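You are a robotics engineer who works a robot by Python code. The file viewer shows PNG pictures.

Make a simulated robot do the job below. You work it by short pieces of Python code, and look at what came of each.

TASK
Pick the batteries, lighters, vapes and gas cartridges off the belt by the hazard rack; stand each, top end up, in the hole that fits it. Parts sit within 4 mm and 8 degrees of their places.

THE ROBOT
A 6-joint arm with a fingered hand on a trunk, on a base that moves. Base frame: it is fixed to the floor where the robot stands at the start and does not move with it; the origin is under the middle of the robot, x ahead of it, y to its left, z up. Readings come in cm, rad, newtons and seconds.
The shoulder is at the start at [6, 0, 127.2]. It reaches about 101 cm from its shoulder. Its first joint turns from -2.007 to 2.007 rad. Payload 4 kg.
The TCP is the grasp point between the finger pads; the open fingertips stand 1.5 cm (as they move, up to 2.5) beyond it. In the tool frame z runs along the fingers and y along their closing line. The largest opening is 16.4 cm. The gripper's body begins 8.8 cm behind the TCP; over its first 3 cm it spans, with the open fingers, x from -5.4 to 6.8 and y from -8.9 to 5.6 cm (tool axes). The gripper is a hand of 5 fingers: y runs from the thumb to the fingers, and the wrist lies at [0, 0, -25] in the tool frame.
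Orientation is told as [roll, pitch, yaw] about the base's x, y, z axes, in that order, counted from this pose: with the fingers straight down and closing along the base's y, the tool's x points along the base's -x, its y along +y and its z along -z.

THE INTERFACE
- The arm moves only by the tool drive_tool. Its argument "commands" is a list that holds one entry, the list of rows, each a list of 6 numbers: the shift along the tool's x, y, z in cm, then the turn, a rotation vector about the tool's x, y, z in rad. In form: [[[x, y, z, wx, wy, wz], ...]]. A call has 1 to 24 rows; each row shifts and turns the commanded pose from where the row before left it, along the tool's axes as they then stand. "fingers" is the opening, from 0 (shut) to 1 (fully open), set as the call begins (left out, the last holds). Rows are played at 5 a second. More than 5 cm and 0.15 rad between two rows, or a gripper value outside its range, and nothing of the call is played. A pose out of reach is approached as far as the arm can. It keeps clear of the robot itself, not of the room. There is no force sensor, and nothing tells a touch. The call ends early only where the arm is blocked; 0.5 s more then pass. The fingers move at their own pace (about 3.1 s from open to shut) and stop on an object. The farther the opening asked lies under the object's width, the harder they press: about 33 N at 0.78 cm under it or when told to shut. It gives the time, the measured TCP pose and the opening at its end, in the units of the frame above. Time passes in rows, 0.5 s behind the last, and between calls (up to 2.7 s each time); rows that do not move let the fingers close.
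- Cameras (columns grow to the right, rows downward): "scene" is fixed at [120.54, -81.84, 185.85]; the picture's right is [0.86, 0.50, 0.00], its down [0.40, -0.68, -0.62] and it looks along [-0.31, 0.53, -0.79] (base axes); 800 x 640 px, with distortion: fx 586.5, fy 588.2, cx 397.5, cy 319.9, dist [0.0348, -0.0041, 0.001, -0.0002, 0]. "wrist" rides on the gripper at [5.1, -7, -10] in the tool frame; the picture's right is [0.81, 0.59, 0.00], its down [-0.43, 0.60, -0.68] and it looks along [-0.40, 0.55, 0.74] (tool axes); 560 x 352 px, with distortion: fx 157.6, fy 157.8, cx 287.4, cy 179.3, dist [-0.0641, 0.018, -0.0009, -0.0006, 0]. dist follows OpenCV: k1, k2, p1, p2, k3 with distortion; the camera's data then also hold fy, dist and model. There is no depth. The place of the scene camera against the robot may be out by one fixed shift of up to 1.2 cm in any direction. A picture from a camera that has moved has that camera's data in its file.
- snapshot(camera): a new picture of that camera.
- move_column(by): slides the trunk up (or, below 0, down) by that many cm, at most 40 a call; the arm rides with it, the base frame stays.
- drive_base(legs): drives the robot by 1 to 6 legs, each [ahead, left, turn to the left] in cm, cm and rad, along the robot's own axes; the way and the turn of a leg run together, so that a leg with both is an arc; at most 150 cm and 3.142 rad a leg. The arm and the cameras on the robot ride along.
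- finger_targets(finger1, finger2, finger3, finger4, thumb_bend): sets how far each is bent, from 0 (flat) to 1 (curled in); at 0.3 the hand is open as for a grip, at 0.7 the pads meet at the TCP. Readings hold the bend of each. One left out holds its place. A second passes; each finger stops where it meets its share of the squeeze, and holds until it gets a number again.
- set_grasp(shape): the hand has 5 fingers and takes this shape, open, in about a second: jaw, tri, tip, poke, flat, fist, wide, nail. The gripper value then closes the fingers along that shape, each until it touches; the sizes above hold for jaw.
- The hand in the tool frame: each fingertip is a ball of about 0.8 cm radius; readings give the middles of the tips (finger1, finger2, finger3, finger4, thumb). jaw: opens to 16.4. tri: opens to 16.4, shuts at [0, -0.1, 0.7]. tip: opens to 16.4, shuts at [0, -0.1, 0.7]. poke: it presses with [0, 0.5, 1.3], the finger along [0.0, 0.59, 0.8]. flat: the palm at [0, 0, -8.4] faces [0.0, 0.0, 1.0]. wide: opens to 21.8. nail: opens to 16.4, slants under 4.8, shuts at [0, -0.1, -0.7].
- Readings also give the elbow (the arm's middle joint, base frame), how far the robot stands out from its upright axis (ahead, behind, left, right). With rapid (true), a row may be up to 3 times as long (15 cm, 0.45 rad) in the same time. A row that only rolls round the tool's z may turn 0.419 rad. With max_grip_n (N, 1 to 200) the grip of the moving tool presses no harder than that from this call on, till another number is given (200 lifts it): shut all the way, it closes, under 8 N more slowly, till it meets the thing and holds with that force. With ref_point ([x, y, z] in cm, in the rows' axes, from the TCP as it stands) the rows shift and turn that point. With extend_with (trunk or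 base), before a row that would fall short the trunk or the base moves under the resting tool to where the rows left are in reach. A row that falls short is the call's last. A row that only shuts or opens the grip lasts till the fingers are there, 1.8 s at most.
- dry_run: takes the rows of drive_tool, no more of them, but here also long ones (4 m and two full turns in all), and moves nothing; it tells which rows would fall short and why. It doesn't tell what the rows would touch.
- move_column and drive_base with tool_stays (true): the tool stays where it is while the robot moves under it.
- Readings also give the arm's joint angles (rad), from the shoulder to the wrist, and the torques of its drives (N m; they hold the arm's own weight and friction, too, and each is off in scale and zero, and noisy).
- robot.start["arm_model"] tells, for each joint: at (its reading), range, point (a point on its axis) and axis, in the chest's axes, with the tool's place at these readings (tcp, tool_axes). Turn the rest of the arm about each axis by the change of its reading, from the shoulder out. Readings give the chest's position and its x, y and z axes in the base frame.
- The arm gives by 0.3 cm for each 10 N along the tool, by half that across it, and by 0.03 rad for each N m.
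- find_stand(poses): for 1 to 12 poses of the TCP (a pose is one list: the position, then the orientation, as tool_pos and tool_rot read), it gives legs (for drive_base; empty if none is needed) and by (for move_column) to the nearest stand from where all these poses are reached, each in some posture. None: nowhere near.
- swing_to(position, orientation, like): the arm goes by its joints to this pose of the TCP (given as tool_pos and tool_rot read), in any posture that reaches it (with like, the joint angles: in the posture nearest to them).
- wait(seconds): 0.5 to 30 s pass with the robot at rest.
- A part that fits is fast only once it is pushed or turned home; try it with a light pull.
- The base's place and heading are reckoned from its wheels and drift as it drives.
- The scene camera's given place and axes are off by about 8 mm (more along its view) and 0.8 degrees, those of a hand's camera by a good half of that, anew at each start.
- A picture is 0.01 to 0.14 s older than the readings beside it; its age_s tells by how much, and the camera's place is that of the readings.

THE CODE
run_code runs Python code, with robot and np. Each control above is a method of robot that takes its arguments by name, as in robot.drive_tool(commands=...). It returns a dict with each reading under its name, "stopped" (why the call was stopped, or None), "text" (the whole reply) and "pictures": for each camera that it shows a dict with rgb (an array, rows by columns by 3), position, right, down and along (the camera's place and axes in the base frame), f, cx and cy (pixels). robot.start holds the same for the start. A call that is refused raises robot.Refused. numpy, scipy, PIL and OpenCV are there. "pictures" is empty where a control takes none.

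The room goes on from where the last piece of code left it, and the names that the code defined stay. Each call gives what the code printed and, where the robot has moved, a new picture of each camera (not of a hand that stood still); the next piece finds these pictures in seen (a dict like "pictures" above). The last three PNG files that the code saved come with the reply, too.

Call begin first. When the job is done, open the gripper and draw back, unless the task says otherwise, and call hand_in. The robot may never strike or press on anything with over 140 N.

Request:
begin()

```text
The code runs in /workdir/runs/start0.
t: 0.0
tool_pos: [46.59, -24.66, 116.45]
tool_rot: [-0.001, 0.001, 0.0]
gripper_width: 16.41
shape: jaw
bend: [0.3, 0.3, 0.3, 0.3, 0.3]
fingertips: [[8.51, -2.79, 0.75], [5.29, 7.33, 0.73], [-5.3, 7.29, 0.71], [-8.53, -2.79, 0.68], [0.02, -9.04, 0.68]]
joint angles: [0.545, 0.222, 0.0, 1.936, 0.0, 0.984, -2.115]
joint torques: [-1.21, -18.33, 1.64, -7.57, -0.11, 0.0, -0.15]
elbow: [15.99, -6.23, 160.74]
trunk travel left (down, up): [-80.0, 19.0]
robot x, y, heading: [-0.14, 0.26, -0.003]
stands out: [56.3, 30.8, 30.8, 34.4]
chest position: [0.16, -0.09, 127.21]
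chest axes: [[1.0, 0.0, -0.001], [0.0, 1.0, -0.0001], [0.001, 0.0001, 1.0]]
at 0 s; pictures: scene, wrist
```

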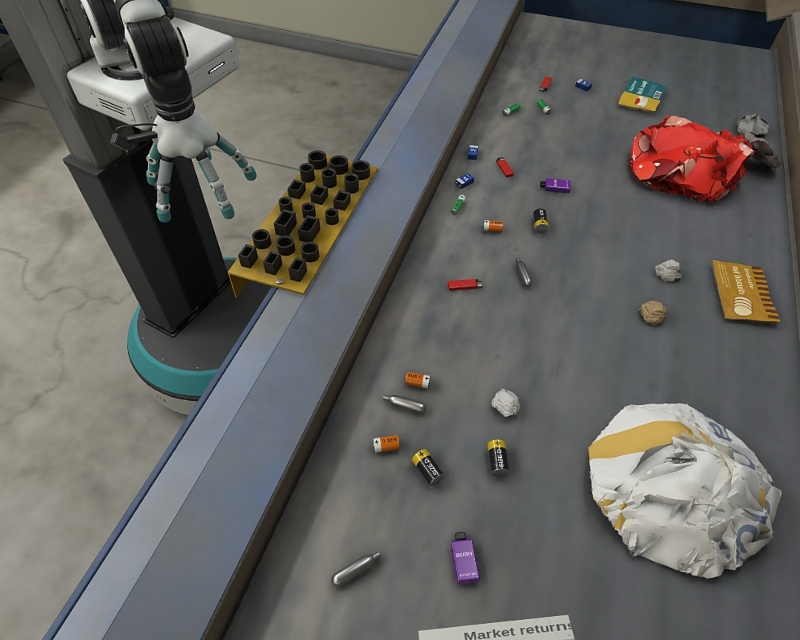

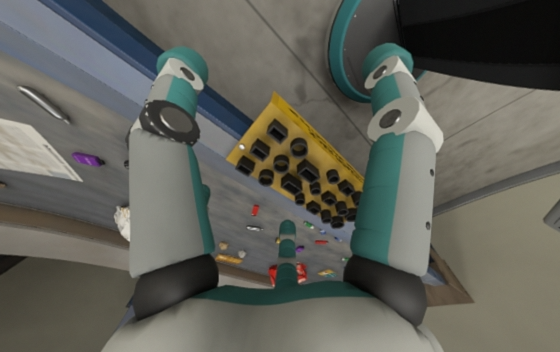

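```python
import pprint, cv2
from PIL import Image
s=robot.start
for k,v in s.items():
    if k not in ('pictures',): print(k, ':', v)
for k,p in s['pictures'].items():
    print(k,{a:b for a,b in p.items() if a!='rgb'})
im=s['pictures']['scene']['rgb']
Image.fromarray(im[130:310,210:400]).resize((1140,1080),Image.BICUBIC).save('a.png')
Image.fromarray(im[50:320,420:690]).resize((1080,1080),Image.BICUBIC).save('b.png')
Image.fromarray(im[350:620,300:570]).resize((1080,1080),Image.BICUBIC).save('c.png')
```

```text
stopped : None
text : t: 0.0
tool_pos: [46.59, -24.66, 116.45]
tool_rot: [-0.001, 0.001, 0.0]
gripper_width: 16.41
shape: jaw
bend: [0.3, 0.3, 0.3, 0.3, 0.3]
fingertips: [[8.51, -2.79, 0.75], [5.29, 7.33, 0.73], [-5.3, 7.29, 0.71], [-8.53, -2.79, 0.68], [0.02, -9.04, 0.68]]
joint angles: [0.545, 0.222, 0.0, 1.936, 0.0, 0.984, -2.115]
joint torques: [-1.21, -18.33, 1.64, -7.57, -0.11, 0.0, -0.15]
elbow: [15.99, -6.23, 160.74]
trunk travel left (down, up): [-80.0, 19.0]
robot x, y, heading: [-0.14, 0.26, -0.003]
stands out: [56.3, 30.8, 30.8, 34.4]
chest position: [0.16, -0.09, 127.21]
chest axes: [[1.0, 0.0, -0.001], [0.0, 1.0, -0.0001], [0.001, 0.0001, 1.0]]
t : 0.0
tool_pos : [46.59, -24.66, 116.45]
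tool_rot : [-0.001, 0.001, 0.0]
gripper_width : 16.41
shape : jaw
bend : [0.3, 0.3, 0.3, 0.3, 0.3]
fingertips : [[8.51, -2.79, 0.75], [5.29, 7.33, 0.73], [-5.3, 7.29, 0.71], [-8.53, -2.79, 0.68], [0.02, -9.04, 0.68]]
joint angles : [0.545, 0.222, 0.0, 1.936, 0.0, 0.984, -2.115]
joint torques : [-1.21, -18.33, 1.64, -7.57, -0.11, 0.0, -0.15]
elbow : [15.99, -6.23, 160.74]
trunk travel left (down, up) : [-80.0, 19.0]
robot x, y, heading : [-0.14, 0.26, -0.003]
stands out : [56.3, 30.8, 30.8, 34.4]
chest position : [0.16, -0.09, 127.21]
chest axes : [[1.0, 0.0, -0.001], [0.0, 1.0, -0.0001], [0.001, 0.0001, 1.0]]
arm_model : {'at': [0.54507, 0.22166, 0.0, 1.93627, -0.00017, 0.98367, -2.11586], 'range': [[-1.95477, 1.95477], [-0.31416, 2.70526], [0.0, 0.0], [0.03491, 2.56563], [-2.86234, 2.86234], [-1.41372, 1.41372], [-3.00197, 3.00197]], 'point': [[5.89, -0.01, -9.96], [5.88, -0.01, 0.04], [7.86, -1.21, 10.36], [15.73, -6.0, 33.6], [26.78, -12.7, 29.69], [46.37, -24.57, 14.48], [46.37, -24.57, 7.48]], 'axis': [[0.001, 0.0001, -1.0], [0.5185, 0.8551, 0.0006], [0.0, 0.0, 0.0], [0.5185, 0.8551, 0.0006], [0.7124, -0.4316, -0.5534], [0.5184, 0.8551, 0.0005], [0.0008, 0.0, -1.0]], 'slides': [False, False, False, False, False, False, False], 'tcp': [46.39, -24.57, -10.52], 'tool_axes': [[-1.0, -0.0001, -0.0008], [-0.0001, 1.0, 0.0], [0.0008, 0.0, -1.0]]}
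scene {'position': array([120.54, -81.84, 185.85]), 'right': array([0.8646, 0.5024, 0.    ]), 'down': array([ 0.3955, -0.6807, -0.6166]), 'along': array([-0.3097,  0.5331, -0.7873]), 'f': 586.5, 'cx': 397.5, 'cy': 319.9, 'fy': 588.2, 'dist': array([ 0.0348, -0.0041,  0.001 , -0.0002,  0.    ]), 'model': 'radial', 'age_s': 0.095}
wrist {'position': array([ 41.49, -31.52, 126.5 ]), 'right': array([-8.095e-01,  5.872e-01, -3.000e-04]), 'down': array([0.4328, 0.5969, 0.6756]), 'along': array([ 0.3969,  0.5467, -0.7373]), 'f': 157.6, 'cx': 287.4, 'cy': 179.3, 'fy': 157.8, 'dist': array([-0.0641,  0.018 , -0.0009, -0.0006,  0.    ]), 'model': 'radial', 'age_s': 0.067}
at 0 s; pictures: a.png, b.png, c.png
```

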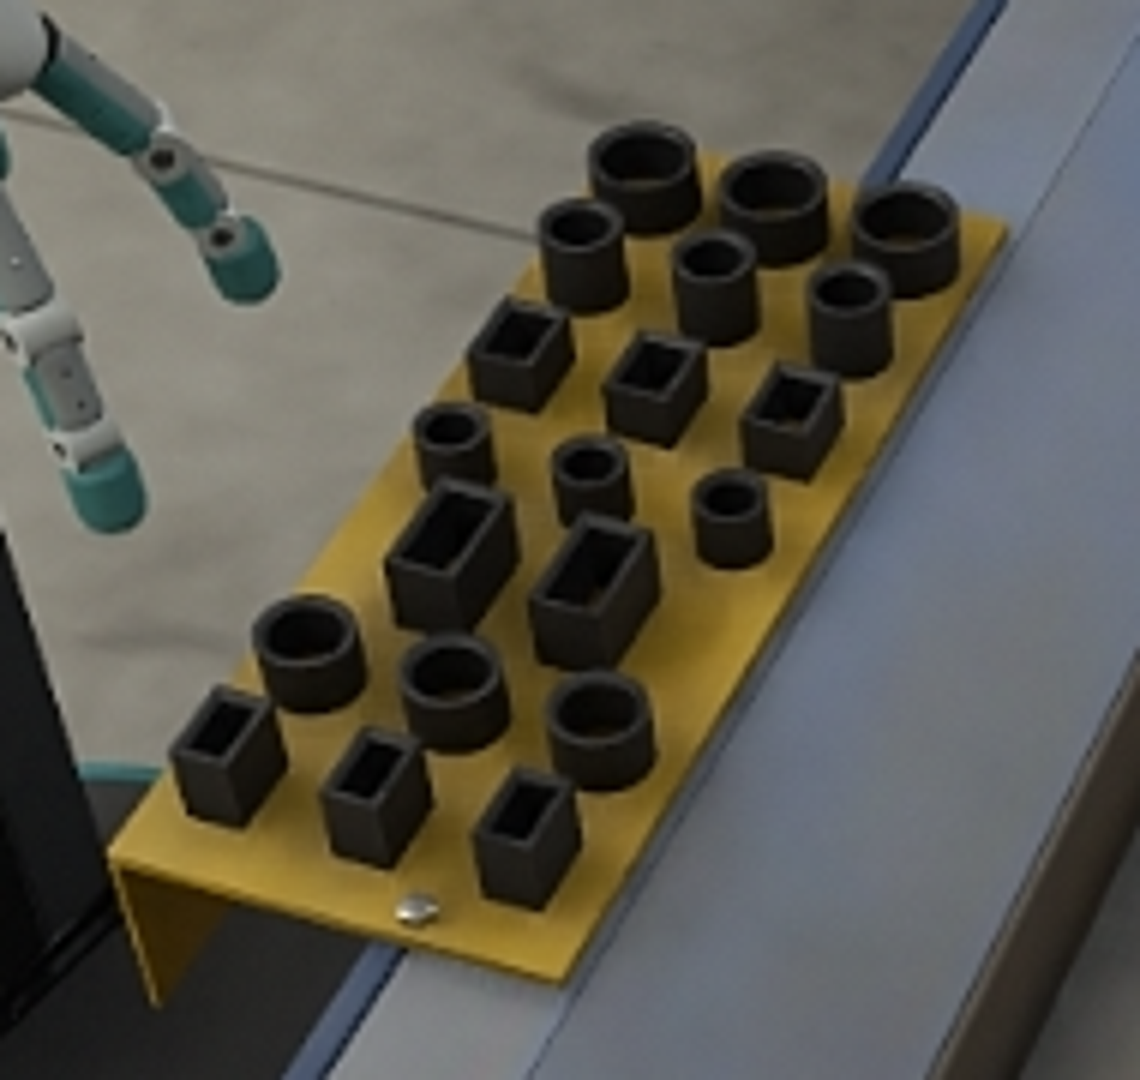

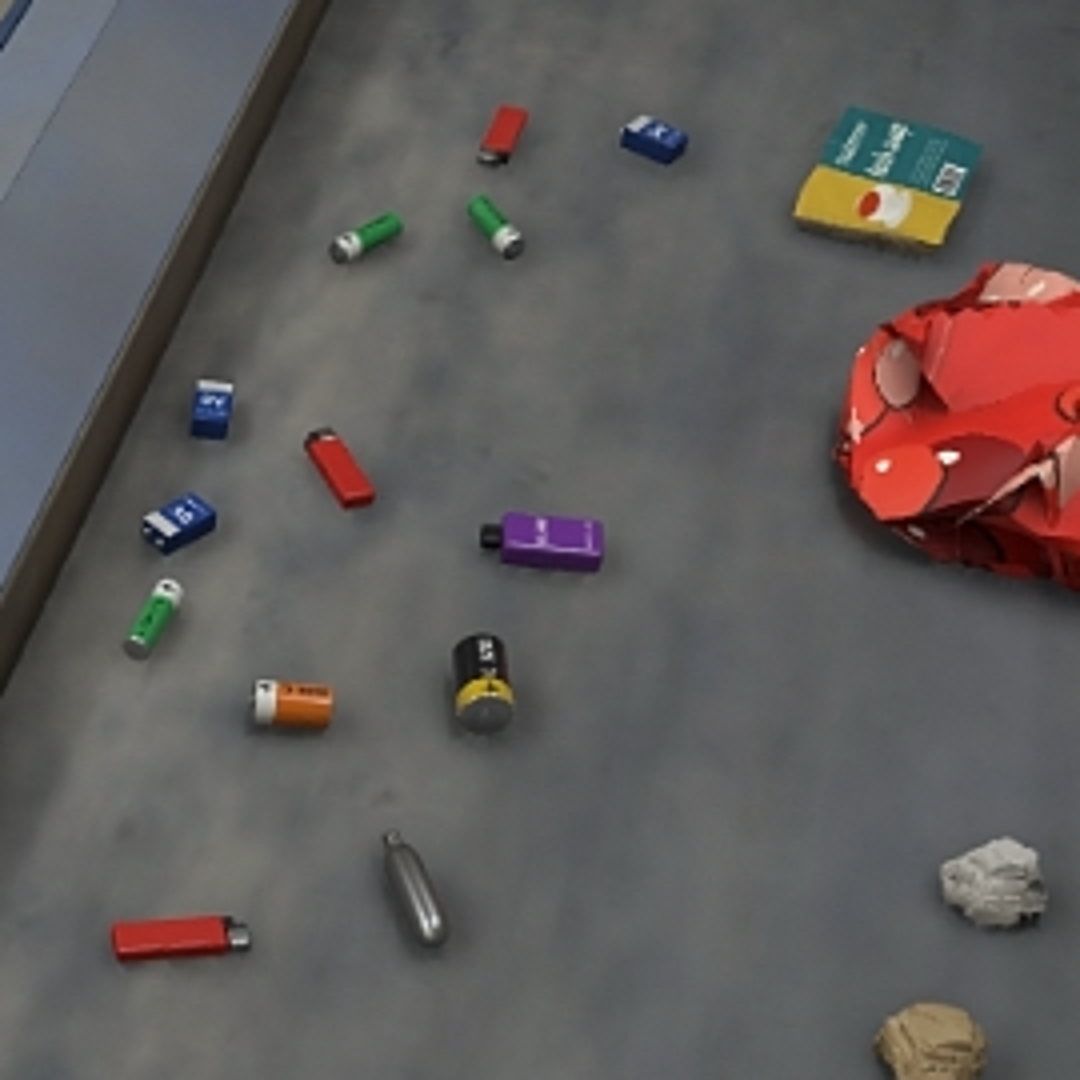

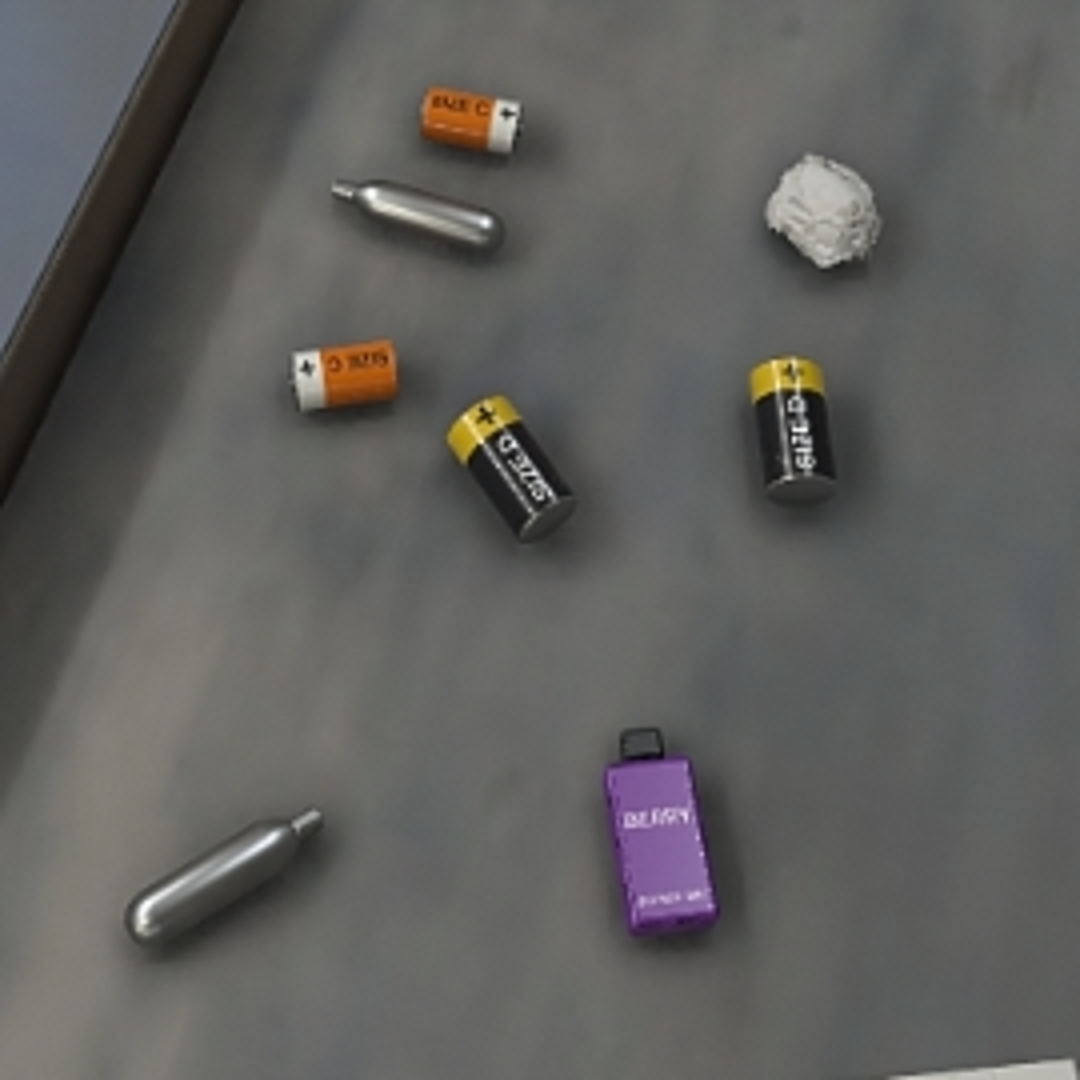

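```python
import time, os
print(os.getcwd())
from scipy.spatial.transform import Rotation as Rot
from scipy.optimize import least_squares
np.set_printoptions(precision=3,suppress=True,linewidth=160)
R0=np.diag([-1.,1,-1])
def rpy2R(rpy): return Rot.from_euler('xyz',rpy).as_matrix()@R0
def R2rpy(R): return Rot.from_matrix(R@R0.T).as_euler('xyz')
def Kof(c): return np.array([[c['f'],0,c['cx']],[0,c['fy'],c['cy']],[0,0,1.]])
def Rc(c):
    M=np.array([c['right'],c['down'],c['along']],float); U,_,Vt=np.linalg.svd(M); return U@Vt
def proj(c,P):
    P=np.atleast_2d(np.array(P,float)); X=(P-c['position'])@Rc(c).T
    x=X[:,0]/X[:,2]; y=X[:,1]/X[:,2]; k1,k2,p1,p2,k3=c['dist']; r2=x*x+y*y
    d=1+k1*r2+k2*r2**2+k3*r2**3
    return np.c_[c['f']*(x*d+2*p1*x*y+p2*(r2+2*x*x))+c['cx'], c['fy']*(y*d+p1*(r2+2*y*y)+2*p2*x*y)+c['cy']]
def ray(c,uv):
    uv=np.array(uv,float).reshape(-1,1,2)
    n=cv2.undistortPointsIter(uv,Kof(c),np.array(c['dist'],float),None,None,(3,60,1e-9)).reshape(-1,2)
    d=np.c_[n,np.ones(len(n))]@Rc(c); return d/np.linalg.norm(d,axis=1)[:,None]
def onz(c,uv,z):
    d=ray(c,uv); return c['position']+d*((z-c['position'][2])/d[:,2])[:,None]
def tri(obs):
    A=np.zeros((3,3));b=np.zeros(3)
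    for c,uv in obs:
        d=ray(c,uv)[0];M=np.eye(3)-np.outer(d,d);A+=M;b+=M@c['position']
    P=np.linalg.solve(A,b); return P,[np.round(proj(c,P)[0]-uv,1) for c,uv in obs]
S0=s['pictures']['scene'];W0=s['pictures']['wrist']
print('screw',tri([(S0,(279.3,281.5)),(W0,(241.5,147))]))
print('corner',tri([(S0,(228,272.5)),(W0,(275,92))]))
print('corner',tri([(S0,(304,293.5)),(W0,(226,159))]))
print('vape',tri([(S0,(465,560)),(W0,(87,159))]))
print('co2',tri([(S0,(355,570)),(W0,(45,104))]))
print('lighter',tri([(S0,(464,284)),(W0,(255,210))]))
Image.fromarray(W0['rgb']).resize((1680,1056),Image.BICUBIC).save('a.png')
print([m for m in dir(robot) if not m.startswith('_')])
```

```text
/workdir/runs/start0
screw (array([ 59.635, -23.866,  96.601]), [array([ 3. , -3.4]), array([-1.7, -4.1])])
corner (array([ 47.625, -26.985,  94.747]), [array([ 0.5, -0.3]), array([-0.2, -0.8])])
corner (array([ 65.43 , -23.571,  95.926]), [array([ 2.8, -3.4]), array([-1.6, -3.5])])
vape (array([115.899, -49.474,  82.825]), [array([ 4.9, -4.7]), array([-2.8, -3. ])])
co2 (array([100.892, -60.255,  82.935]), [array([ 5.7, -3.8]), array([-5.9, -4.9])])
lighter (array([87.833,  6.419, 82.654]), [array([ 1.6, -4. ]), array([-1., -2.])])
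['Refused', 'start']
at 0 s; pictures: a.png
```

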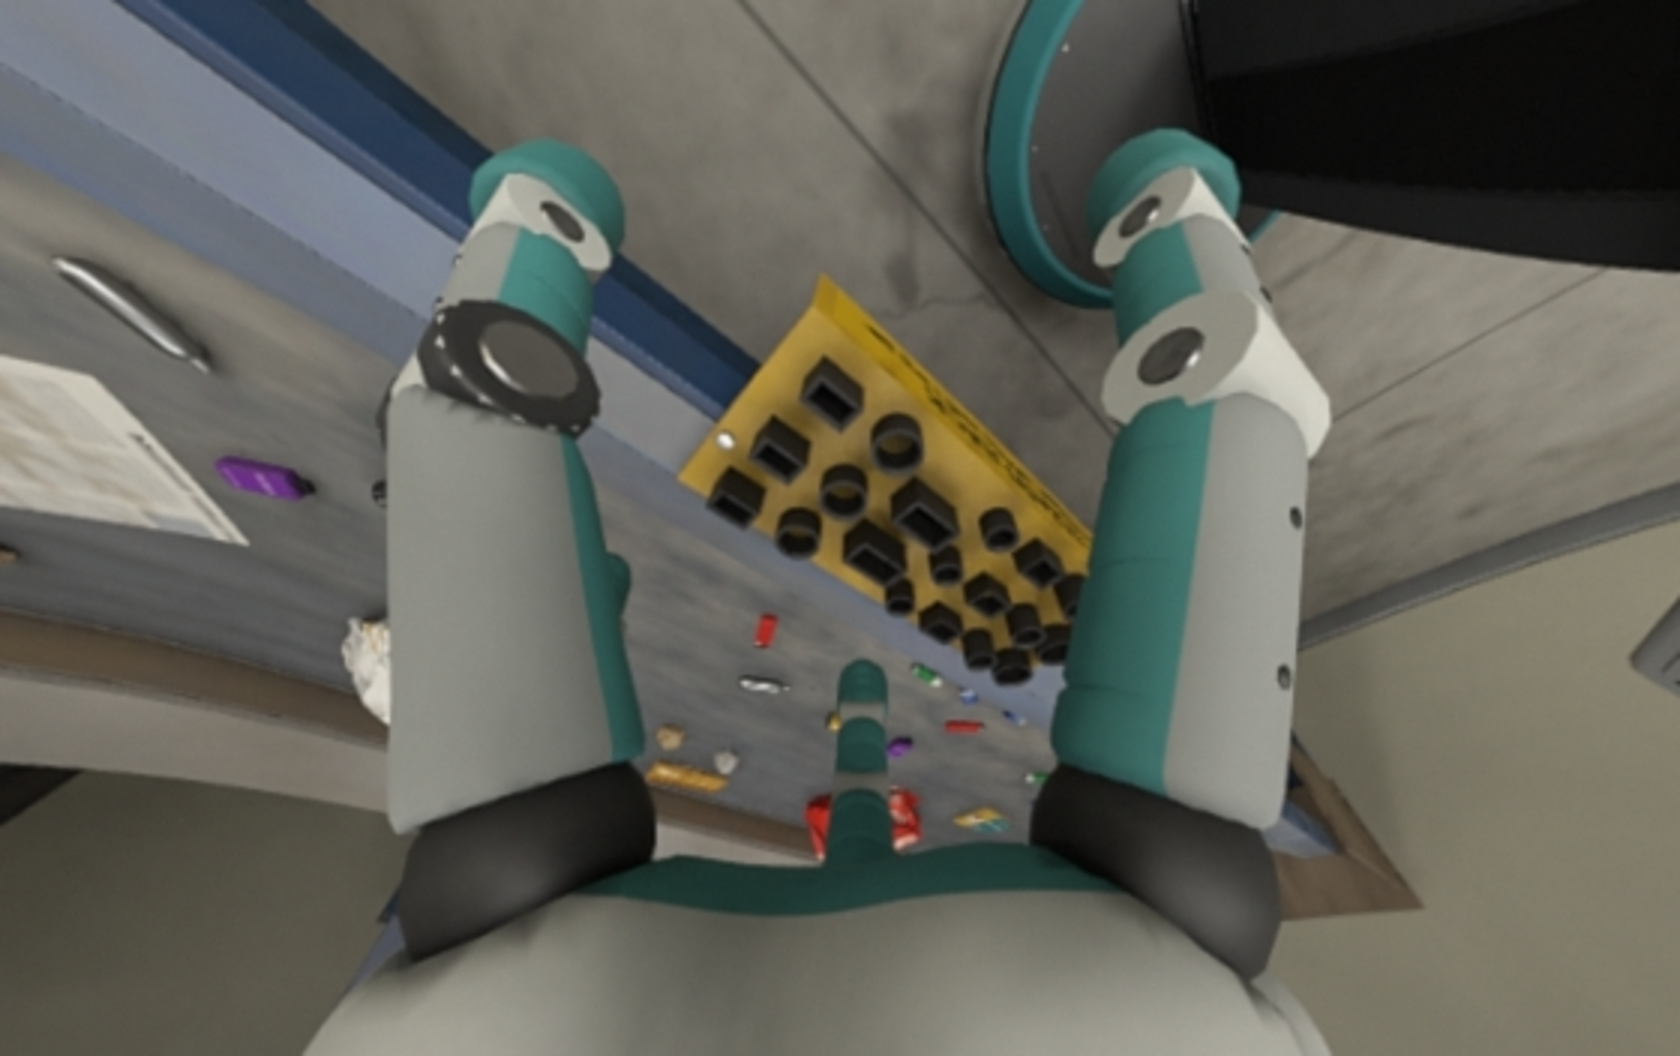

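```python
def b(x,y): return (420+(x+.5)/4-.5,50+(y+.5)/4-.5)
def c_(x,y): return (300+(x+.5)/4-.5,350+(y+.5)/4-.5)
# name: (bottom px, top px)
ipx={'L1':(b(513,112),b(490,160)),'N1':(b(680,147),b(628,130)),'A1':(b(398,222),b(338,250)),'A2':(b(478,205),b(513,246)),
'N2':(b(210,428),b(215,388)),'L2':(b(358,498),b(316,435)),'N3':(b(207,510),b(150,535)),'V1':(b(603,545),b(482,536)),'A3':(b(137,645),b(168,590)),
'C1':(b(332,705),b(253,703)),'D1':(b(480,655),b(487,712)),'G1':(b(434,945),b(390,833)),'L3':(b(114,942),b(250,935)),
'C2':(c_(422,113),c_(520,128)),'G2':(c_(505,235),c_(333,188)),'C3':(c_(398,370),c_(292,382)),'D2':(c_(548,520),c_(478,420)),'D3':(c_(801,488),c_(786,370)),
'G3':(c_(130,932),c_(320,817)),'V2':(c_(675,925),c_(641,733))}
for k,(u,v) in ipx.items():
    P=onz(S0,[u,v],83); d=P[1]-P[0]
    print(k,P.mean(0)[:2],'len %.1f'%np.linalg.norm(d),'top dir %.0f'%np.degrees(np.arctan2(d[1],d[0])))
def a_(x,y): return (210+(x+.5)/6-.5,130+(y+.5)/6-.5)
hpx={'D':[(642,156),(773,187),(906,218)],'G':[(581,227),(714,258),(849,290)],'N':[(521,332),(656,364),(793,397)],'A':[(452,428),(590,462),(730,494)],'V':[(450,527),(595,562)],'C':[(306,631),(452,668),(600,706)],'L':[(224,724),(375,764),(526,804)]}
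for k,l in hpx.items(): print(k,onz(S0,[a_(*p) for p in l],98)[:,:2].tolist().__repr__()[:0],onz(S0,[a_(*p) for p in l],98)[:,:2].ravel())
print('plate',onz(S0,[a_(110,856),a_(565,978),a_(1005,222)],95))
print('rail',onz(S0,[(48,638),(456,0),(80,638),(478,0),(203,638),(518,0)],94.5))
print('belt edge',onz(S0,[(228,638),(520,15),(775,48),(799,400)],82))
```

```text
L1 [72.709 95.055] len 7.6 top dir -82
N1 [ 83.433 100.653] len 4.5 top dir 175
A1 [69.061 76.749] len 6.3 top dir -113
A2 [76.99 82.92] len 5.9 top dir -41
N2 [68.044 51.375] len 4.7 top dir 111
L2 [78.417 49.723] len 7.3 top dir 137
N3 [71.573 38.735] len 4.8 top dir -117
V1 [93.688 49.281] len 8.0 top dir -157
A3 [74.374 29.187] len 5.9 top dir 96
C1 [85.76  26.239] len 5.0 top dir -152
D1 [95.516 34.1  ] len 5.3 top dir -64
G1 [98.457 15.313] len 9.1 top dir 129
L3 [88.442  4.877] len 8.0 top dir 34
C2 [ 91.464 -23.649] len 5.1 top dir 20
G2 [ 91.771 -29.641] len 9.0 top dir -167
C3 [ 93.187 -39.167] len 5.1 top dir -143
D2 [102.322 -39.288] len 5.8 top dir 152
D3 [112.744 -30.835] len 5.9 top dir 121
G3 [100.42  -60.884] len 8.9 top dir 60
V2 [115.118 -50.177] len 7.8 top dir 127
D  [43.619 11.467 49.299 12.469 54.961 13.49 ]
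G  [44.146  6.507 49.779  7.569 55.427  8.6  ]
N  [45.895  0.103 51.456  1.176 57.03   2.219]
A  [46.956 -5.715 52.53  -4.658 58.019 -3.492]
V  [ 50.179 -10.142  55.839  -8.991]
C  [ 49.041 -17.105  54.65  -15.991  60.258 -14.901]
L  [ 49.478 -22.21   55.192 -21.107  60.808 -20.024]
plate [[ 47.736 -27.221  95.   ]
 [ 64.714 -23.822  95.   ]
 [ 56.376  18.574  95.   ]]
rail [[ 70.908 -91.685  94.5  ]
 [ 32.648 108.982  94.5  ]
 [ 74.688 -89.57   94.5  ]
 [ 39.124 112.678  94.5  ]
 [ 89.296 -81.336  94.5  ]
 [ 50.896 119.34   94.5  ]]
belt edge [[ 88.408 -79.342  82.   ]
 [ 46.797 136.055  82.   ]
 [132.223 155.755  82.   ]
 [159.474  11.405  82.   ]]
at 0 s; pictures: none, as the robot has not moved
```

```python
LOG=[]
def st(r,full=False):
    global last
    last=r
    print('t',r['t'],'pos',r['tool_pos'],'rot',r['tool_rot'],'w',r['gripper_width'],'stop',r['stopped'])
    if full: print('  bend',r['bend'],'tips',r['fingertips'])
def crop(im,x0,y0,x1,y1,k): return np.array(Image.fromarray(im[y0:y1,x0:x1]).resize(((x1-x0)*k,(y1-y0)*k),Image.BICUBIC))
ims=[];wims=[]
def shot():
    r=robot.snapshot(camera='scene'); ims.append(crop(r['pictures']['scene']['rgb'],100,90,280,240,3))
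    r=robot.snapshot(camera='wrist'); wims.append(r['pictures']['wrist']['rgb'])
for sh in ['tri','tip','nail']:
    r=robot.set_grasp(shape=sh); st(r,True)
    r=robot.drive_tool(commands=[[[0]*6]*12],fingers=0.15); st(r,True); shot()
print(r['text'])
Image.fromarray(np.hstack(ims)).save('a.png');Image.fromarray(np.hstack(wims)).save('b.png')
```

```text
t 0.9 pos [46.59, -24.69, 116.47] rot [-0.001, 0.001, 0.0] w 16.41 stop None
  bend [0.0, 0.3, 0.3, 0.0, 0.23] tips [[11.22, -3.7, -0.99], [5.29, 7.33, 0.73], [-5.3, 7.29, 0.71], [-11.21, -3.59, -0.93], [0.02, -9.04, 0.68]]
t 7.0 pos [46.49, -24.62, 116.63] rot [-0.001, 0.001, 0.0] w 2.4 stop None
  bend [0.0, 0.64, 0.64, 0.0, 0.64] tips [[11.15, -3.63, -0.92], [1.21, 1.65, 0.7], [-1.26, 1.63, 0.7], [-11.1, -3.52, -0.86], [-0.05, -2.04, 0.73]]
t 7.9 pos [46.49, -24.63, 116.63] rot [-0.001, 0.001, 0.0] w 15.5 stop None
  bend [0.0, 0.31, 0.31, 0.0, 0.32] tips [[11.15, -3.63, -0.92], [5.18, 7.17, 0.72], [-5.21, 7.2, 0.7], [-11.1, -3.52, -0.86], [0.0, -9.02, 0.7]]
t 13.3 pos [46.49, -24.62, 116.63] rot [-0.001, 0.001, 0.0] w 2.59 stop None
  bend [0.0, 0.64, 0.64, 0.0, 0.64] tips [[11.15, -3.63, -0.92], [1.2, 1.71, 0.64], [-1.21, 1.67, 0.55], [-11.1, -3.52, -0.86], [-0.02, -2.13, 0.71]]
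t 14.2 pos [46.49, -24.62, 116.63] rot [-0.001, 0.001, 0.0] w 15.61 stop None
  bend [0.0, 0.31, 0.31, 0.0, 0.32] tips [[11.15, -3.63, -0.92], [5.19, 7.1, 0.68], [-5.21, 7.03, 0.72], [-11.1, -3.52, -0.86], [-0.02, -8.83, 0.73]]
t 19.2 pos [46.49, -24.63, 116.63] rot [-0.001, 0.001, 0.0] w 2.38 stop None
  bend [0.0, 0.7, 0.7, 0.0, 0.58] tips [[11.27, -3.62, -1.15], [1.21, 1.71, -0.71], [-1.21, 1.68, -0.72], [-11.31, -3.64, -1.09], [-0.01, -2.02, -0.67]]
t: 19.2
tool_pos: [46.49, -24.63, 116.63]
tool_rot: [-0.001, 0.001, 0.0]
gripper_width: 2.38
shape: nail
bend: [0.0, 0.7, 0.7, 0.0, 0.58]
fingertips: [[11.27, -3.62, -1.15], [1.21, 1.71, -0.71], [-1.21, 1.68, -0.72], [-11.31, -3.64, -1.09], [-0.01, -2.02, -0.67]]
joint angles: [0.546, 0.22, 0.0, 1.937, 0.0, 0.984, -2.117]
joint torques: [-1.27, -18.51, 1.61, -7.42, -0.08, 0.0, -0.14]
elbow: [15.85, -6.01, 160.65]
joints allow a turn about the tool's z of: [5.061, -0.873]
trunk travel left (down, up): [-80.0, 19.0]
robot x, y, heading: [-0.14, 0.26, -0.003]
stands out: [59.1, 30.8, 30.8, 34.2]
chest position: [0.16, -0.09, 127.21]
chest axes: [[1.0, 0.0, -0.001], [0.0, 1.0, -0.0001], [0.001, 0.0001, 1.0]]
at 19 s; pictures: scene, wrist, a.png, b.png
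```

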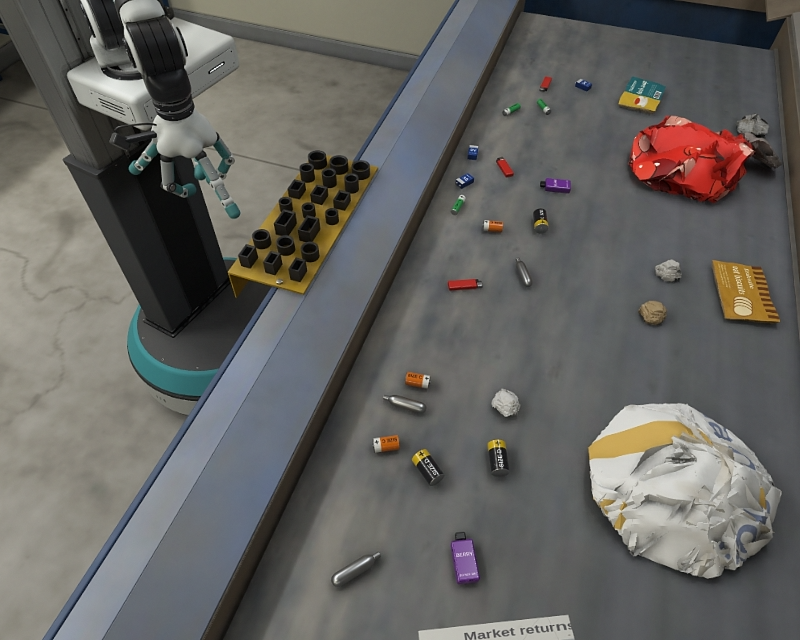

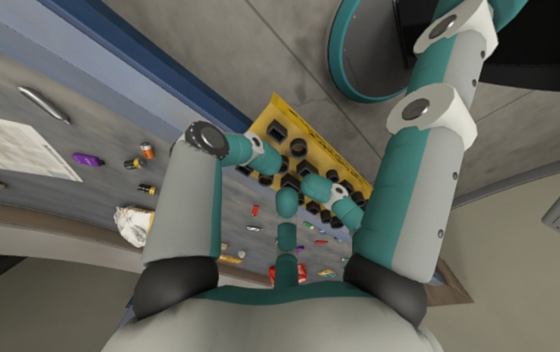

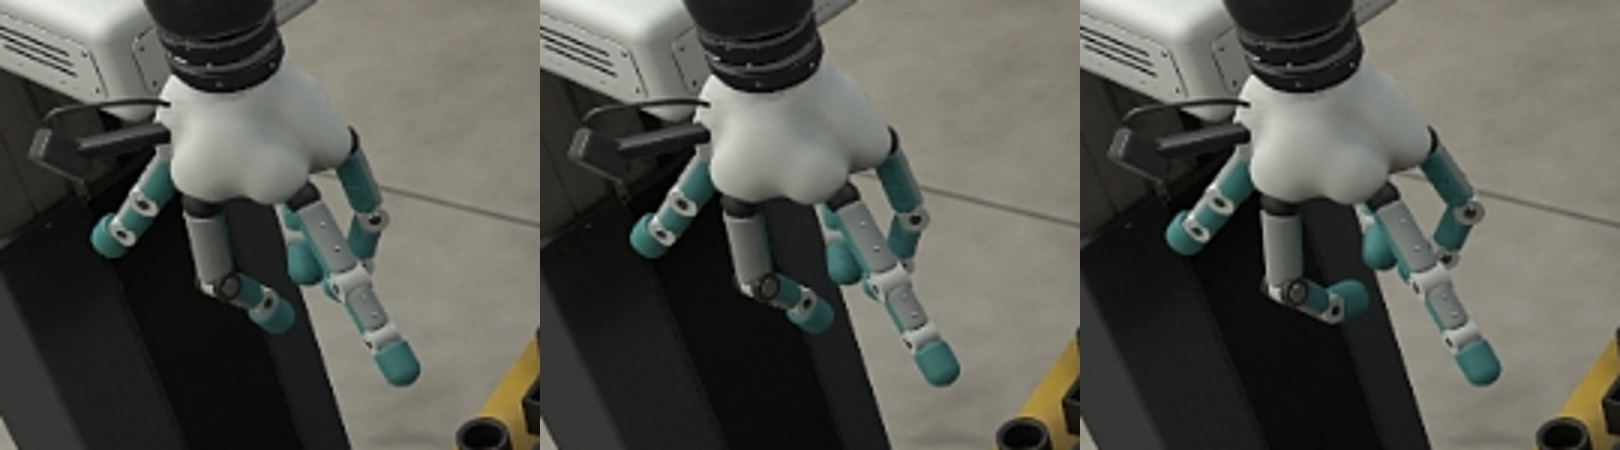

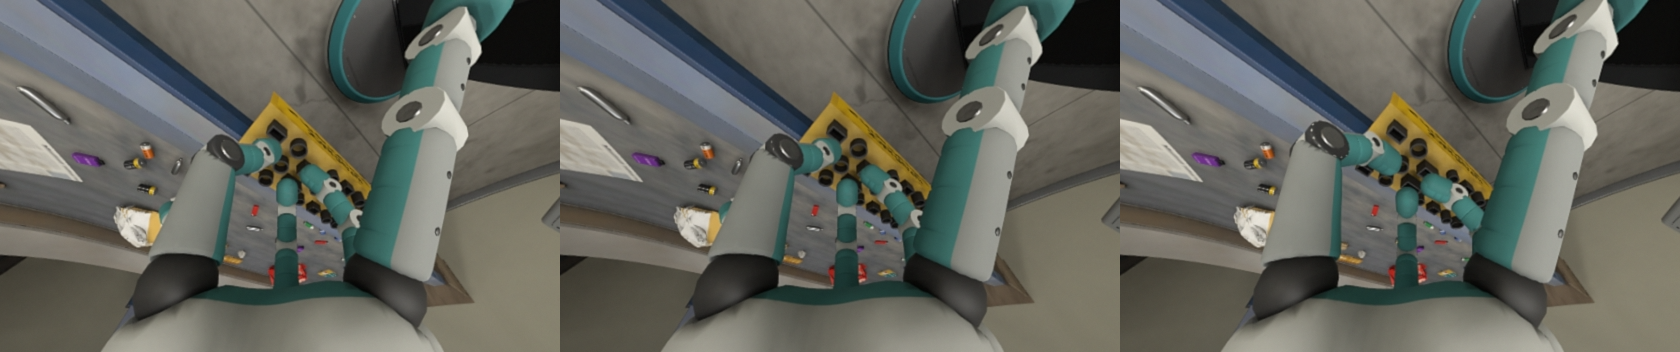

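```python
r=robot.set_grasp(shape='tri'); st(r,True)
ims=[];wims=[]
for bnd in [0.1,0.2,0.3,0.4,0.5,0.55,0.6,0.65,0.7,0.75,0.8,0.9,1.0]:
    r=robot.finger_targets(finger4=bnd); print(bnd,r['t'],r['bend'],r['fingertips'][3])
    if bnd in(0.6,0.8,1.0): shot()
r=robot.wait(seconds=1); st(r,True)
r=robot.finger_targets(finger1=1.0); st(r,True)
r=robot.wait(seconds=2); st(r,True); 
Image.fromarray(np.hstack(ims)).save('a.png');Image.fromarray(np.hstack(wims)).save('b.png')
```

```text
t 20.1 pos [46.49, -24.62, 116.63] rot [-0.001, 0.001, 0.0] w 15.89 stop None
  bend [0.0, 0.31, 0.31, 0.0, 0.32] tips [[11.27, -3.62, -1.15], [5.16, 7.19, 0.76], [-5.16, 7.15, 0.67], [-11.31, -3.64, -1.09], [0.06, -8.83, 0.73]]
0.1 21.4 [0.0, 0.3, 0.3, 0.0, 0.3] [-11.35, -3.71, -1.25]
0.2 22.3 [0.0, 0.3, 0.3, 0.2, 0.3] [-9.66, -3.17, -0.02]
0.3 23.2 [0.0, 0.3, 0.3, 0.3, 0.3] [-8.61, -2.71, 0.55]
0.4 24.5 [0.0, 0.3, 0.3, 0.39, 0.21] [-6.74, -2.21, 0.73]
0.5 25.4 [0.0, 0.3, 0.3, 0.5, 0.26] [-4.74, -1.52, 0.66]
0.55 26.3 [0.0, 0.3, 0.3, 0.55, 0.31] [-3.67, -1.27, 0.58]
0.6 27.2 [0.0, 0.3, 0.3, 0.6, 0.31] [-2.68, -0.87, 0.59]
0.65 28.1 [0.0, 0.3, 0.3, 0.65, 0.31] [-1.84, -0.59, 0.66]
0.7 29.0 [0.0, 0.3, 0.3, 0.7, 0.31] [-0.78, -0.3, 0.73]
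0.75 29.9 [0.0, 0.3, 0.3, 0.75, 0.31] [0.16, 0.03, -0.01]
0.8 30.8 [0.0, 0.3, 0.3, 0.8, 0.31] [0.78, 0.21, -0.81]
0.9 31.7 [0.0, 0.3, 0.3, 0.89, 0.31] [1.69, 0.52, -2.66]
1.0 32.6 [0.0, 0.3, 0.3, 0.99, 0.32] [2.05, 0.72, -4.45]
t 33.6 pos [46.49, -24.63, 116.63] rot [-0.001, 0.001, 0.0] w 11.07 stop None
  bend [0.0, 0.3, 0.3, 1.0, 0.32] tips [[11.27, -3.62, -1.15], [5.35, 7.31, 0.73], [-5.26, 7.27, 0.69], [1.96, 0.71, -4.62], [0.03, -9.02, 0.71]]
t 34.9 pos [46.49, -24.62, 116.63] rot [-0.001, 0.001, 0.0] w 7.85 stop None
  bend [0.41, 0.3, 0.3, 1.0, 0.32] tips [[5.99, -1.95, 1.53], [5.35, 7.31, 0.73], [-5.26, 7.27, 0.69], [1.96, 0.71, -4.62], [0.03, -9.02, 0.71]]
t 36.9 pos [46.49, -24.62, 116.63] rot [-0.001, 0.001, 0.0] w 8.38 stop None
  bend [0.85, 0.3, 0.3, 1.0, 0.32] tips [[-1.49, 0.48, -1.75], [5.35, 7.31, 0.73], [-5.26, 7.27, 0.69], [2.04, 0.63, -4.75], [0.03, -9.02, 0.71]]
at 37 s; pictures: scene, wrist, a.png, b.png
```

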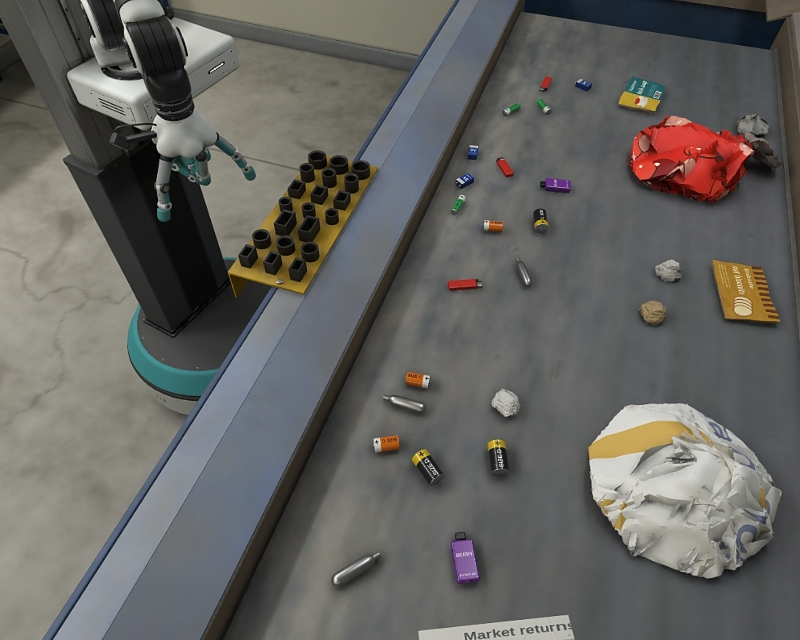

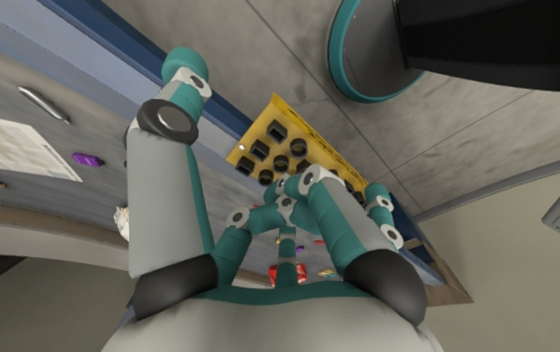

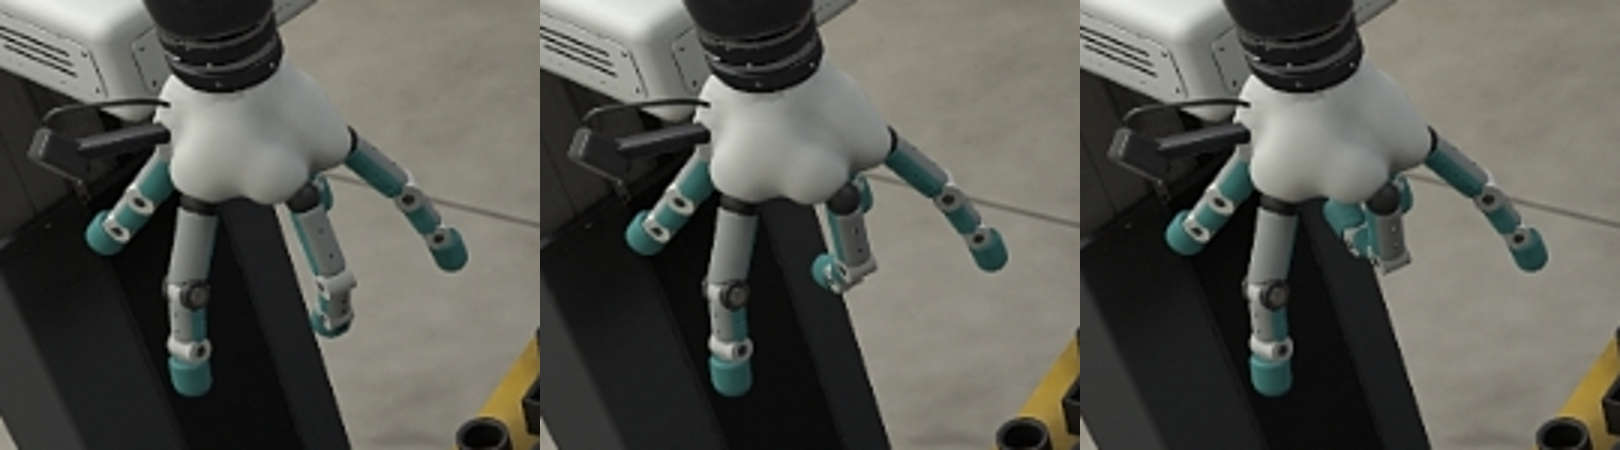

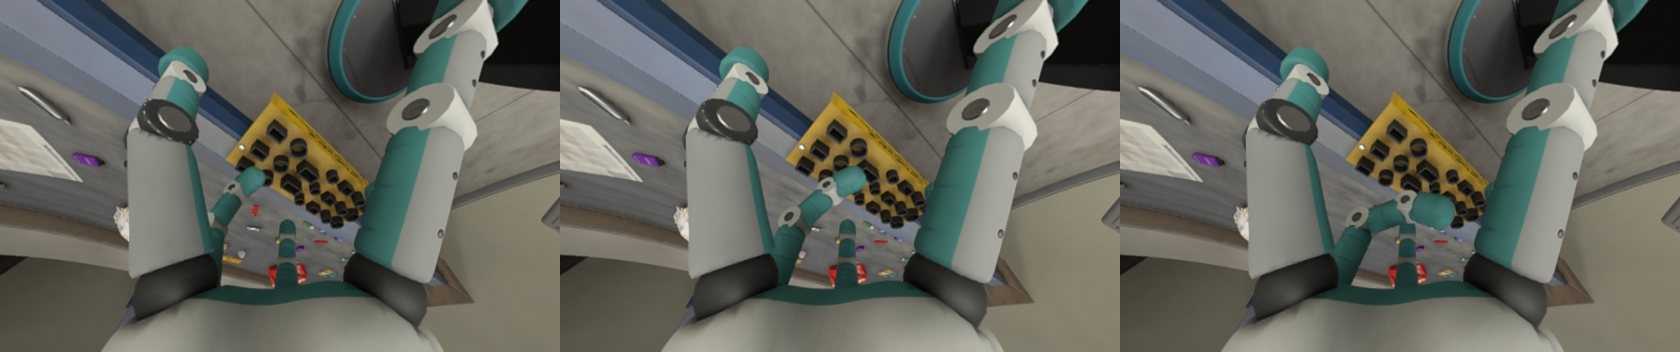

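```python
r=robot.finger_targets(finger1=0.0); r=robot.wait(seconds=2); r=robot.finger_targets(finger4=0.0); r=robot.wait(seconds=2)
r=robot.finger_targets(finger1=0,finger2=0,finger3=0,finger4=0,thumb_bend=0); r=robot.wait(seconds=1); st(r,True)
AM=s['arm_model']; JI=[0,1,3,4,5,6]
Q0=np.array(AM['at']); AX=np.array(AM['axis'],float); PT=np.array(AM['point'],float); RNG=np.array(AM['range'])
for i in JI: AX[i]/=np.linalg.norm(AX[i])
TA=np.array(AM['tool_axes']).T; U_,_,V_=np.linalg.svd(TA); TA=U_@V_
def rv(v): return Rot.from_rotvec(v).as_matrix()
def fk(q,pts=False):
    R=np.eye(3);t=np.zeros(3);out=[];axs=[]
    for i in JI:
        out.append(R@PT[i]+t);axs.append(R@AX[i])
        Ri=rv(AX[i]*(q[i]-Q0[i])); t=t+R@(PT[i]-Ri@PT[i]); R=R@Ri
    P=R@np.array(AM['tcp'])+t
    return (P,R@TA,np.array(out),np.array(axs)) if pts else (P,R@TA)
def ik1(P,R,q):
    q=np.array(q,float)
    for it in range(80):
        p,Rm,o,a=fk(q,True); e=np.r_[P-p,30*Rot.from_matrix(R@Rm.T).as_rotvec()]
        if np.linalg.norm(e)<0.02: return q
        J=np.r_[np.cross(a,p-o).T,30*a.T]
        dq=J.T@np.linalg.solve(J@J.T+0.3*np.eye(6),e); dq*=min(1,0.4/np.abs(dq).max())
        q[JI]+=dq; q[JI[1]]=np.clip(q[JI[1]],-0.6,2.9); q[3]=np.clip(q[3],0.0,2.9)
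    return None
def wrap(a): return (a+np.pi)%(2*np.pi)-np.pi
def ik(P,R,chest=None):
    "all wrist branches; P,R in world; chest=(x,y,z,heading)"
    if chest is None: chest=chest_now()
    Rz=rv([0,0,chest[3]]); Pl=Rz.T@(np.array(P)-chest[:3]); Rl=Rz.T@R
    w=Pl-25*Rl[:,2]
    if np.linalg.norm(w-PT[1])>76.1: return []
    q=None
    for q5 in (0.8,-0.8):
        q=ik1(Pl,Rl,[-np.arctan2(w[1],w[0]-5.9),0.7,0,1.4,0.1,q5,0])
        if q is not None: break
    if q is None: return []
    q2=q.copy(); q2[4]+=np.pi;q2[5]*=-1;q2[6]+=np.pi
    out=[]
    for x in (q,q2):
        x=wrap(x); m=min(min(x[i]-RNG[i,0],RNG[i,1]-x[i]) for i in JI); out.append((m,x))
    return sorted(out,key=lambda a:-a[0])
def chest_now():
    a=np.array(last['chest axes']); return np.r_[last['chest position'],np.arctan2(a[0,1],a[0,0])]
def pose(r=None):
    r=r or last; return np.array(r['tool_pos'],float),rpy2R(r['tool_rot'])
def rows_between(P0,Ra,P1,Rb,step=3.0,astep=0.12,nmin=1):
    w=Rot.from_matrix(Ra.T@Rb).as_rotvec(); d=np.array(P1)-P0
    n=int(max(nmin,np.ceil(np.linalg.norm(d)/step),np.ceil(np.linalg.norm(w)/astep)))
    return [list(map(float,np.r_[(Ra@rv(w*i/n)).T@d/n,w/n])) for i in range(n)]
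def play(rows,**kw):
    global last
    for i in range(0,len(rows),24):
        r=robot.drive_tool(commands=[rows[i:i+24]],**kw); last=r
        if r['stopped']: print('STOPPED',r['stopped']); return r
    return r
def goto(P,R=None,step=3.0,astep=0.12,fix=0,**kw):
    P0,Ra=pose(); R=Ra if R is None else R
    r=play(rows_between(P0,Ra,np.array(P,float),R,step,astep)+[[0.]*6],**kw)
    for i in range(fix):
        if r['stopped']: break
        P0,Ra=pose()
        if np.linalg.norm(P0-P)<0.06 and Rot.from_matrix(Ra.T@R).magnitude()<0.004: break
        r=play(rows_between(P0,Ra,np.array(P,float),R,step,astep)+[[0.]*6])
    return r
def err(P,R):
    P0,Ra=pose(); return np.round(P0-P,2),np.round(Rot.from_matrix(Ra@R.T).as_rotvec(),3)
# hand frame: u toward camera azimuth
UH=np.array([np.cos(np.radians(-54)),np.sin(np.radians(-54)),0]); VH=np.cross([0,0,1],UH)
HB=np.c_[UH,VH,[0,0,1.]]
def Rtilt(az,th):
    "camera side (u) toward azimuth az [deg]; tool z leans toward az by th deg (th<0: camera side is low)"
    az=np.radians(az);th=np.radians(th); h=np.array([np.cos(az),np.sin(az),0]);Z=np.array([0,0,1.])
    z=h*np.sin(th)-Z*np.cos(th); u=h*np.cos(th)+Z*np.sin(th)
    return np.c_[u,np.cross(z,u),z]@HB.T
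print(fk(last['joint angles'])[0]+last['chest position'],pose()[0])
print(ik(*pose()))
for az in (-169,-124,-79,-34,11,56,101,146):
    print(az,[ (round(m,2),x) for m,x in ik([52,-4,108],Rtilt(az,15))][:2])
```

```text
t 45.2 pos [46.49, -24.62, 116.63] rot [-0.001, 0.001, 0.0] w 12.39 stop None
  bend [0.0, 0.08, 0.08, 0.03, 0.0] tips [[11.21, -3.67, -1.01], [6.79, 9.35, -0.99], [-6.78, 9.39, -1.04], [-11.05, -3.68, -1.09], [0.01, -11.93, -1.32]]
[ 46.509 -24.683 116.742] [ 46.49 -24.62 116.63]
[(np.float64(0.43081775577801773), array([ 0.544,  0.221,  0.   ,  1.938, -0.002,  0.983, -2.114])), (np.float64(-0.2769345732931998), array([ 0.544,  0.221,  0.   ,  1.938,  3.139, -0.983,  1.028]))]
-169 [(np.float64(0.33), array([ 0.051,  0.488,  0.   ,  1.826, -0.071,  1.084, -0.83 ])), (np.float64(-0.21), array([ 0.051,  0.488,  0.   ,  1.826,  3.071, -1.084,  2.312]))]
-124 [(np.float64(0.45), array([-0.029,  0.426,  0.   ,  1.925, -0.259,  0.963, -1.41 ])), (np.float64(-0.02), array([-0.029,  0.426,  0.   ,  1.925,  2.883, -0.963,  1.732]))]
-79 [(np.float64(0.48), array([-0.055,  0.321,  0.   ,  2.087, -0.391,  0.738, -2.045])), (np.float64(0.11), array([-0.055,  0.321,  0.   ,  2.087,  2.75 , -0.738,  1.097]))]
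-34 [(np.float64(0.07), array([ 0.007,  0.229,  0.   ,  2.22 , -0.307,  0.494, -2.927])), (np.float64(0.03), array([ 0.007,  0.229,  0.   ,  2.22 ,  2.835, -0.494,  0.214]))]
11 [(np.float64(0.33), array([0.129, 0.214, 0.   , 2.24 , 0.19 , 0.446, 2.031])), (np.float64(-0.09), array([ 0.129,  0.214,  0.   ,  2.24 , -2.951, -0.446, -1.111]))]
56 [(np.float64(0.43), array([0.215, 0.289, 0.   , 2.133, 0.401, 0.661, 1.01 ])), (np.float64(0.12), array([ 0.215,  0.289,  0.   ,  2.133, -2.74 , -0.661, -2.132]))]
101 [(np.float64(0.51), array([0.214, 0.397, 0.   , 1.969, 0.307, 0.904, 0.331])), (np.float64(0.03), array([ 0.214,  0.397,  0.   ,  1.969, -2.835, -0.904, -2.811]))]
146 [(np.float64(0.35), array([ 0.145,  0.477,  0.   ,  1.844,  0.129,  1.062, -0.256])), (np.float64(-0.15), array([ 0.145,  0.477,  0.   ,  1.844, -3.013, -1.062,  2.885]))]
at 45 s; pictures: scene, wrist
```

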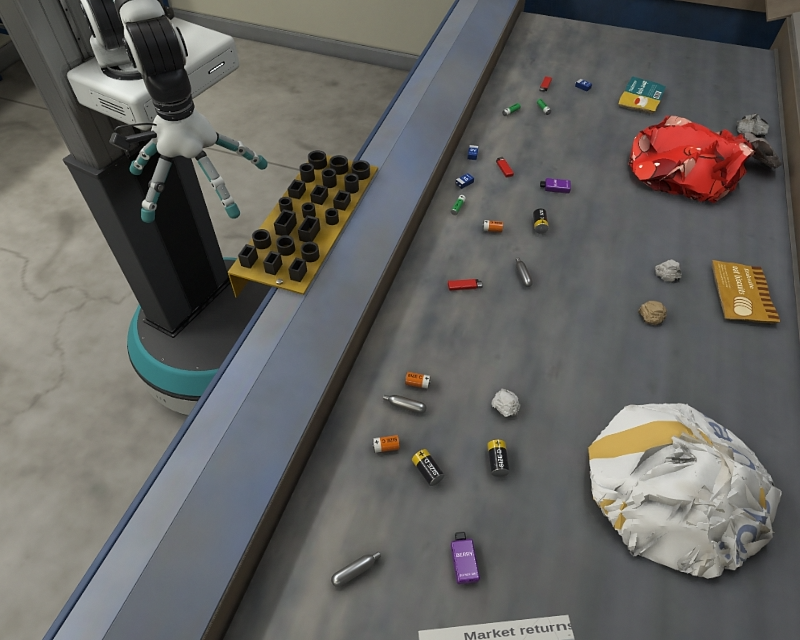

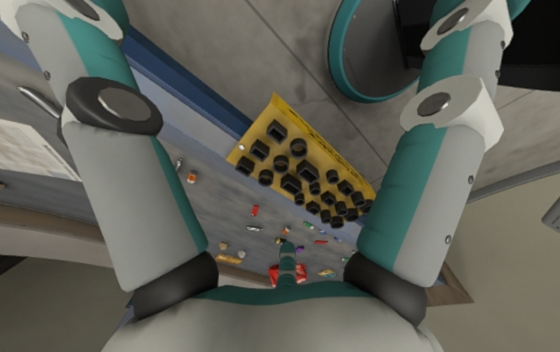

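```python
VIEWS=[]
def view(tag='',scene=True):
    global last
    w=robot.snapshot(camera='wrist'); d={'tag':tag,'w':w['pictures']['wrist'],'r':last}
    if 'tool_pos' in w: d['r']=w; last=w
    if scene: d['s']=robot.snapshot(camera='scene')['pictures']['scene']
    d['P'],d['R']=pose(d['r']); VIEWS.append(d); return d
print(list(robot.snapshot(camera='wrist').keys()))
def tile(ims,n,name):
    ims=list(ims)
    while len(ims)%n: ims.append(np.zeros_like(ims[0]))
    Image.fromarray(np.vstack([np.hstack(ims[i:i+n]) for i in range(0,len(ims),n)])).save(name)
plan=[([52,-18,108],-79,0),([53,-8,109],-79,15),([52,4,108],-79,10),([52,8,107],-124,5),([54,-4,107],-169,5),([56,-16,107],-169,0),([54,-14,108],146,10),([53,-8,109],101,15),([51,6,108],101,10),([50,2,108],56,5),([52,-12,108],11,10)]
for P,az,th in plan:
    R=Rtilt(az,th); r=goto(P,R); r=robot.wait(seconds=0.5); last=r
    print(err(P,R),r['chest position'],r['joint angles']); view('rack')
    if r['stopped']: break
tile([v['w']['rgb'] for v in VIEWS],3,'a.png')
```

```text
['stopped', 'text', 'taken', 'pictures']
(array([0.16, 0.19, 0.01]), array([-0.001, -0.001,  0.001])) [0.21, -0.07, 127.21] [0.37, 0.398, 0.0, 1.932, 0.002, 0.808, -2.761]
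(array([-0.11,  0.1 , -0.14]), array([-0.003, -0.002, -0.   ])) [0.11, 0.03, 127.16] [0.037, 0.316, 0.0, 2.058, -0.382, 0.744, -2.145]
(array([-0.35, -0.25,  0.1 ]), array([ 0.001,  0.005, -0.002])) [0.18, 0.16, 127.26] [-0.171, 0.319, 0.0, 2.061, -0.246, 0.775, -2.04]
(array([0.39, 0.  , 0.13]), array([0.003, 0.001, 0.005])) [0.19, 0.17, 127.26] [-0.201, 0.396, 0.0, 1.967, -0.077, 0.84, -1.356]
(array([-0.08, -0.05, -0.08]), array([-0.007,  0.001, -0.001])) [0.21, 0.11, 127.26] [0.073, 0.435, 0.0, 1.913, -0.037, 0.876, -0.867]
(array([-0.03,  0.16, -0.07]), array([ 0.009, -0.004, -0.002])) [0.11, -0.03, 127.19] [0.312, 0.485, 0.0, 1.829, 0.014, 0.826, -1.143]
(array([ 0.08, -0.1 ,  0.08]), array([-0.003,  0.003,  0.   ])) [0.12, -0.03, 127.19] [0.307, 0.517, 0.0, 1.758, 0.051, 1.035, -0.372]
(array([-0.1 ,  0.  , -0.12]), array([0.001, 0.002, 0.002])) [0.09, -0.01, 127.19] [0.293, 0.419, 0.0, 1.902, 0.284, 0.965, 0.274]
(array([ 0.05, -0.12,  0.15]), array([-0.003, -0.   ,  0.001])) [0.11, 0.12, 127.18] [-0.035, 0.325, 0.0, 2.054, 0.239, 0.801, 0.614]
(array([-0.01,  0.13,  0.01]), array([ 0.005, -0.004, -0.005])) [0.09, 0.11, 127.18] [0.0, 0.251, 0.0, 2.157, 0.124, 0.681, 1.445]
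(array([0.14, 0.06, 0.  ]), array([-0.002, -0.002, -0.002])) [0.12, 0.02, 127.12] [0.297, 0.281, 0.0, 2.126, 0.148, 0.583, 1.909]
at 72 s; pictures: scene, wrist, a.png
```

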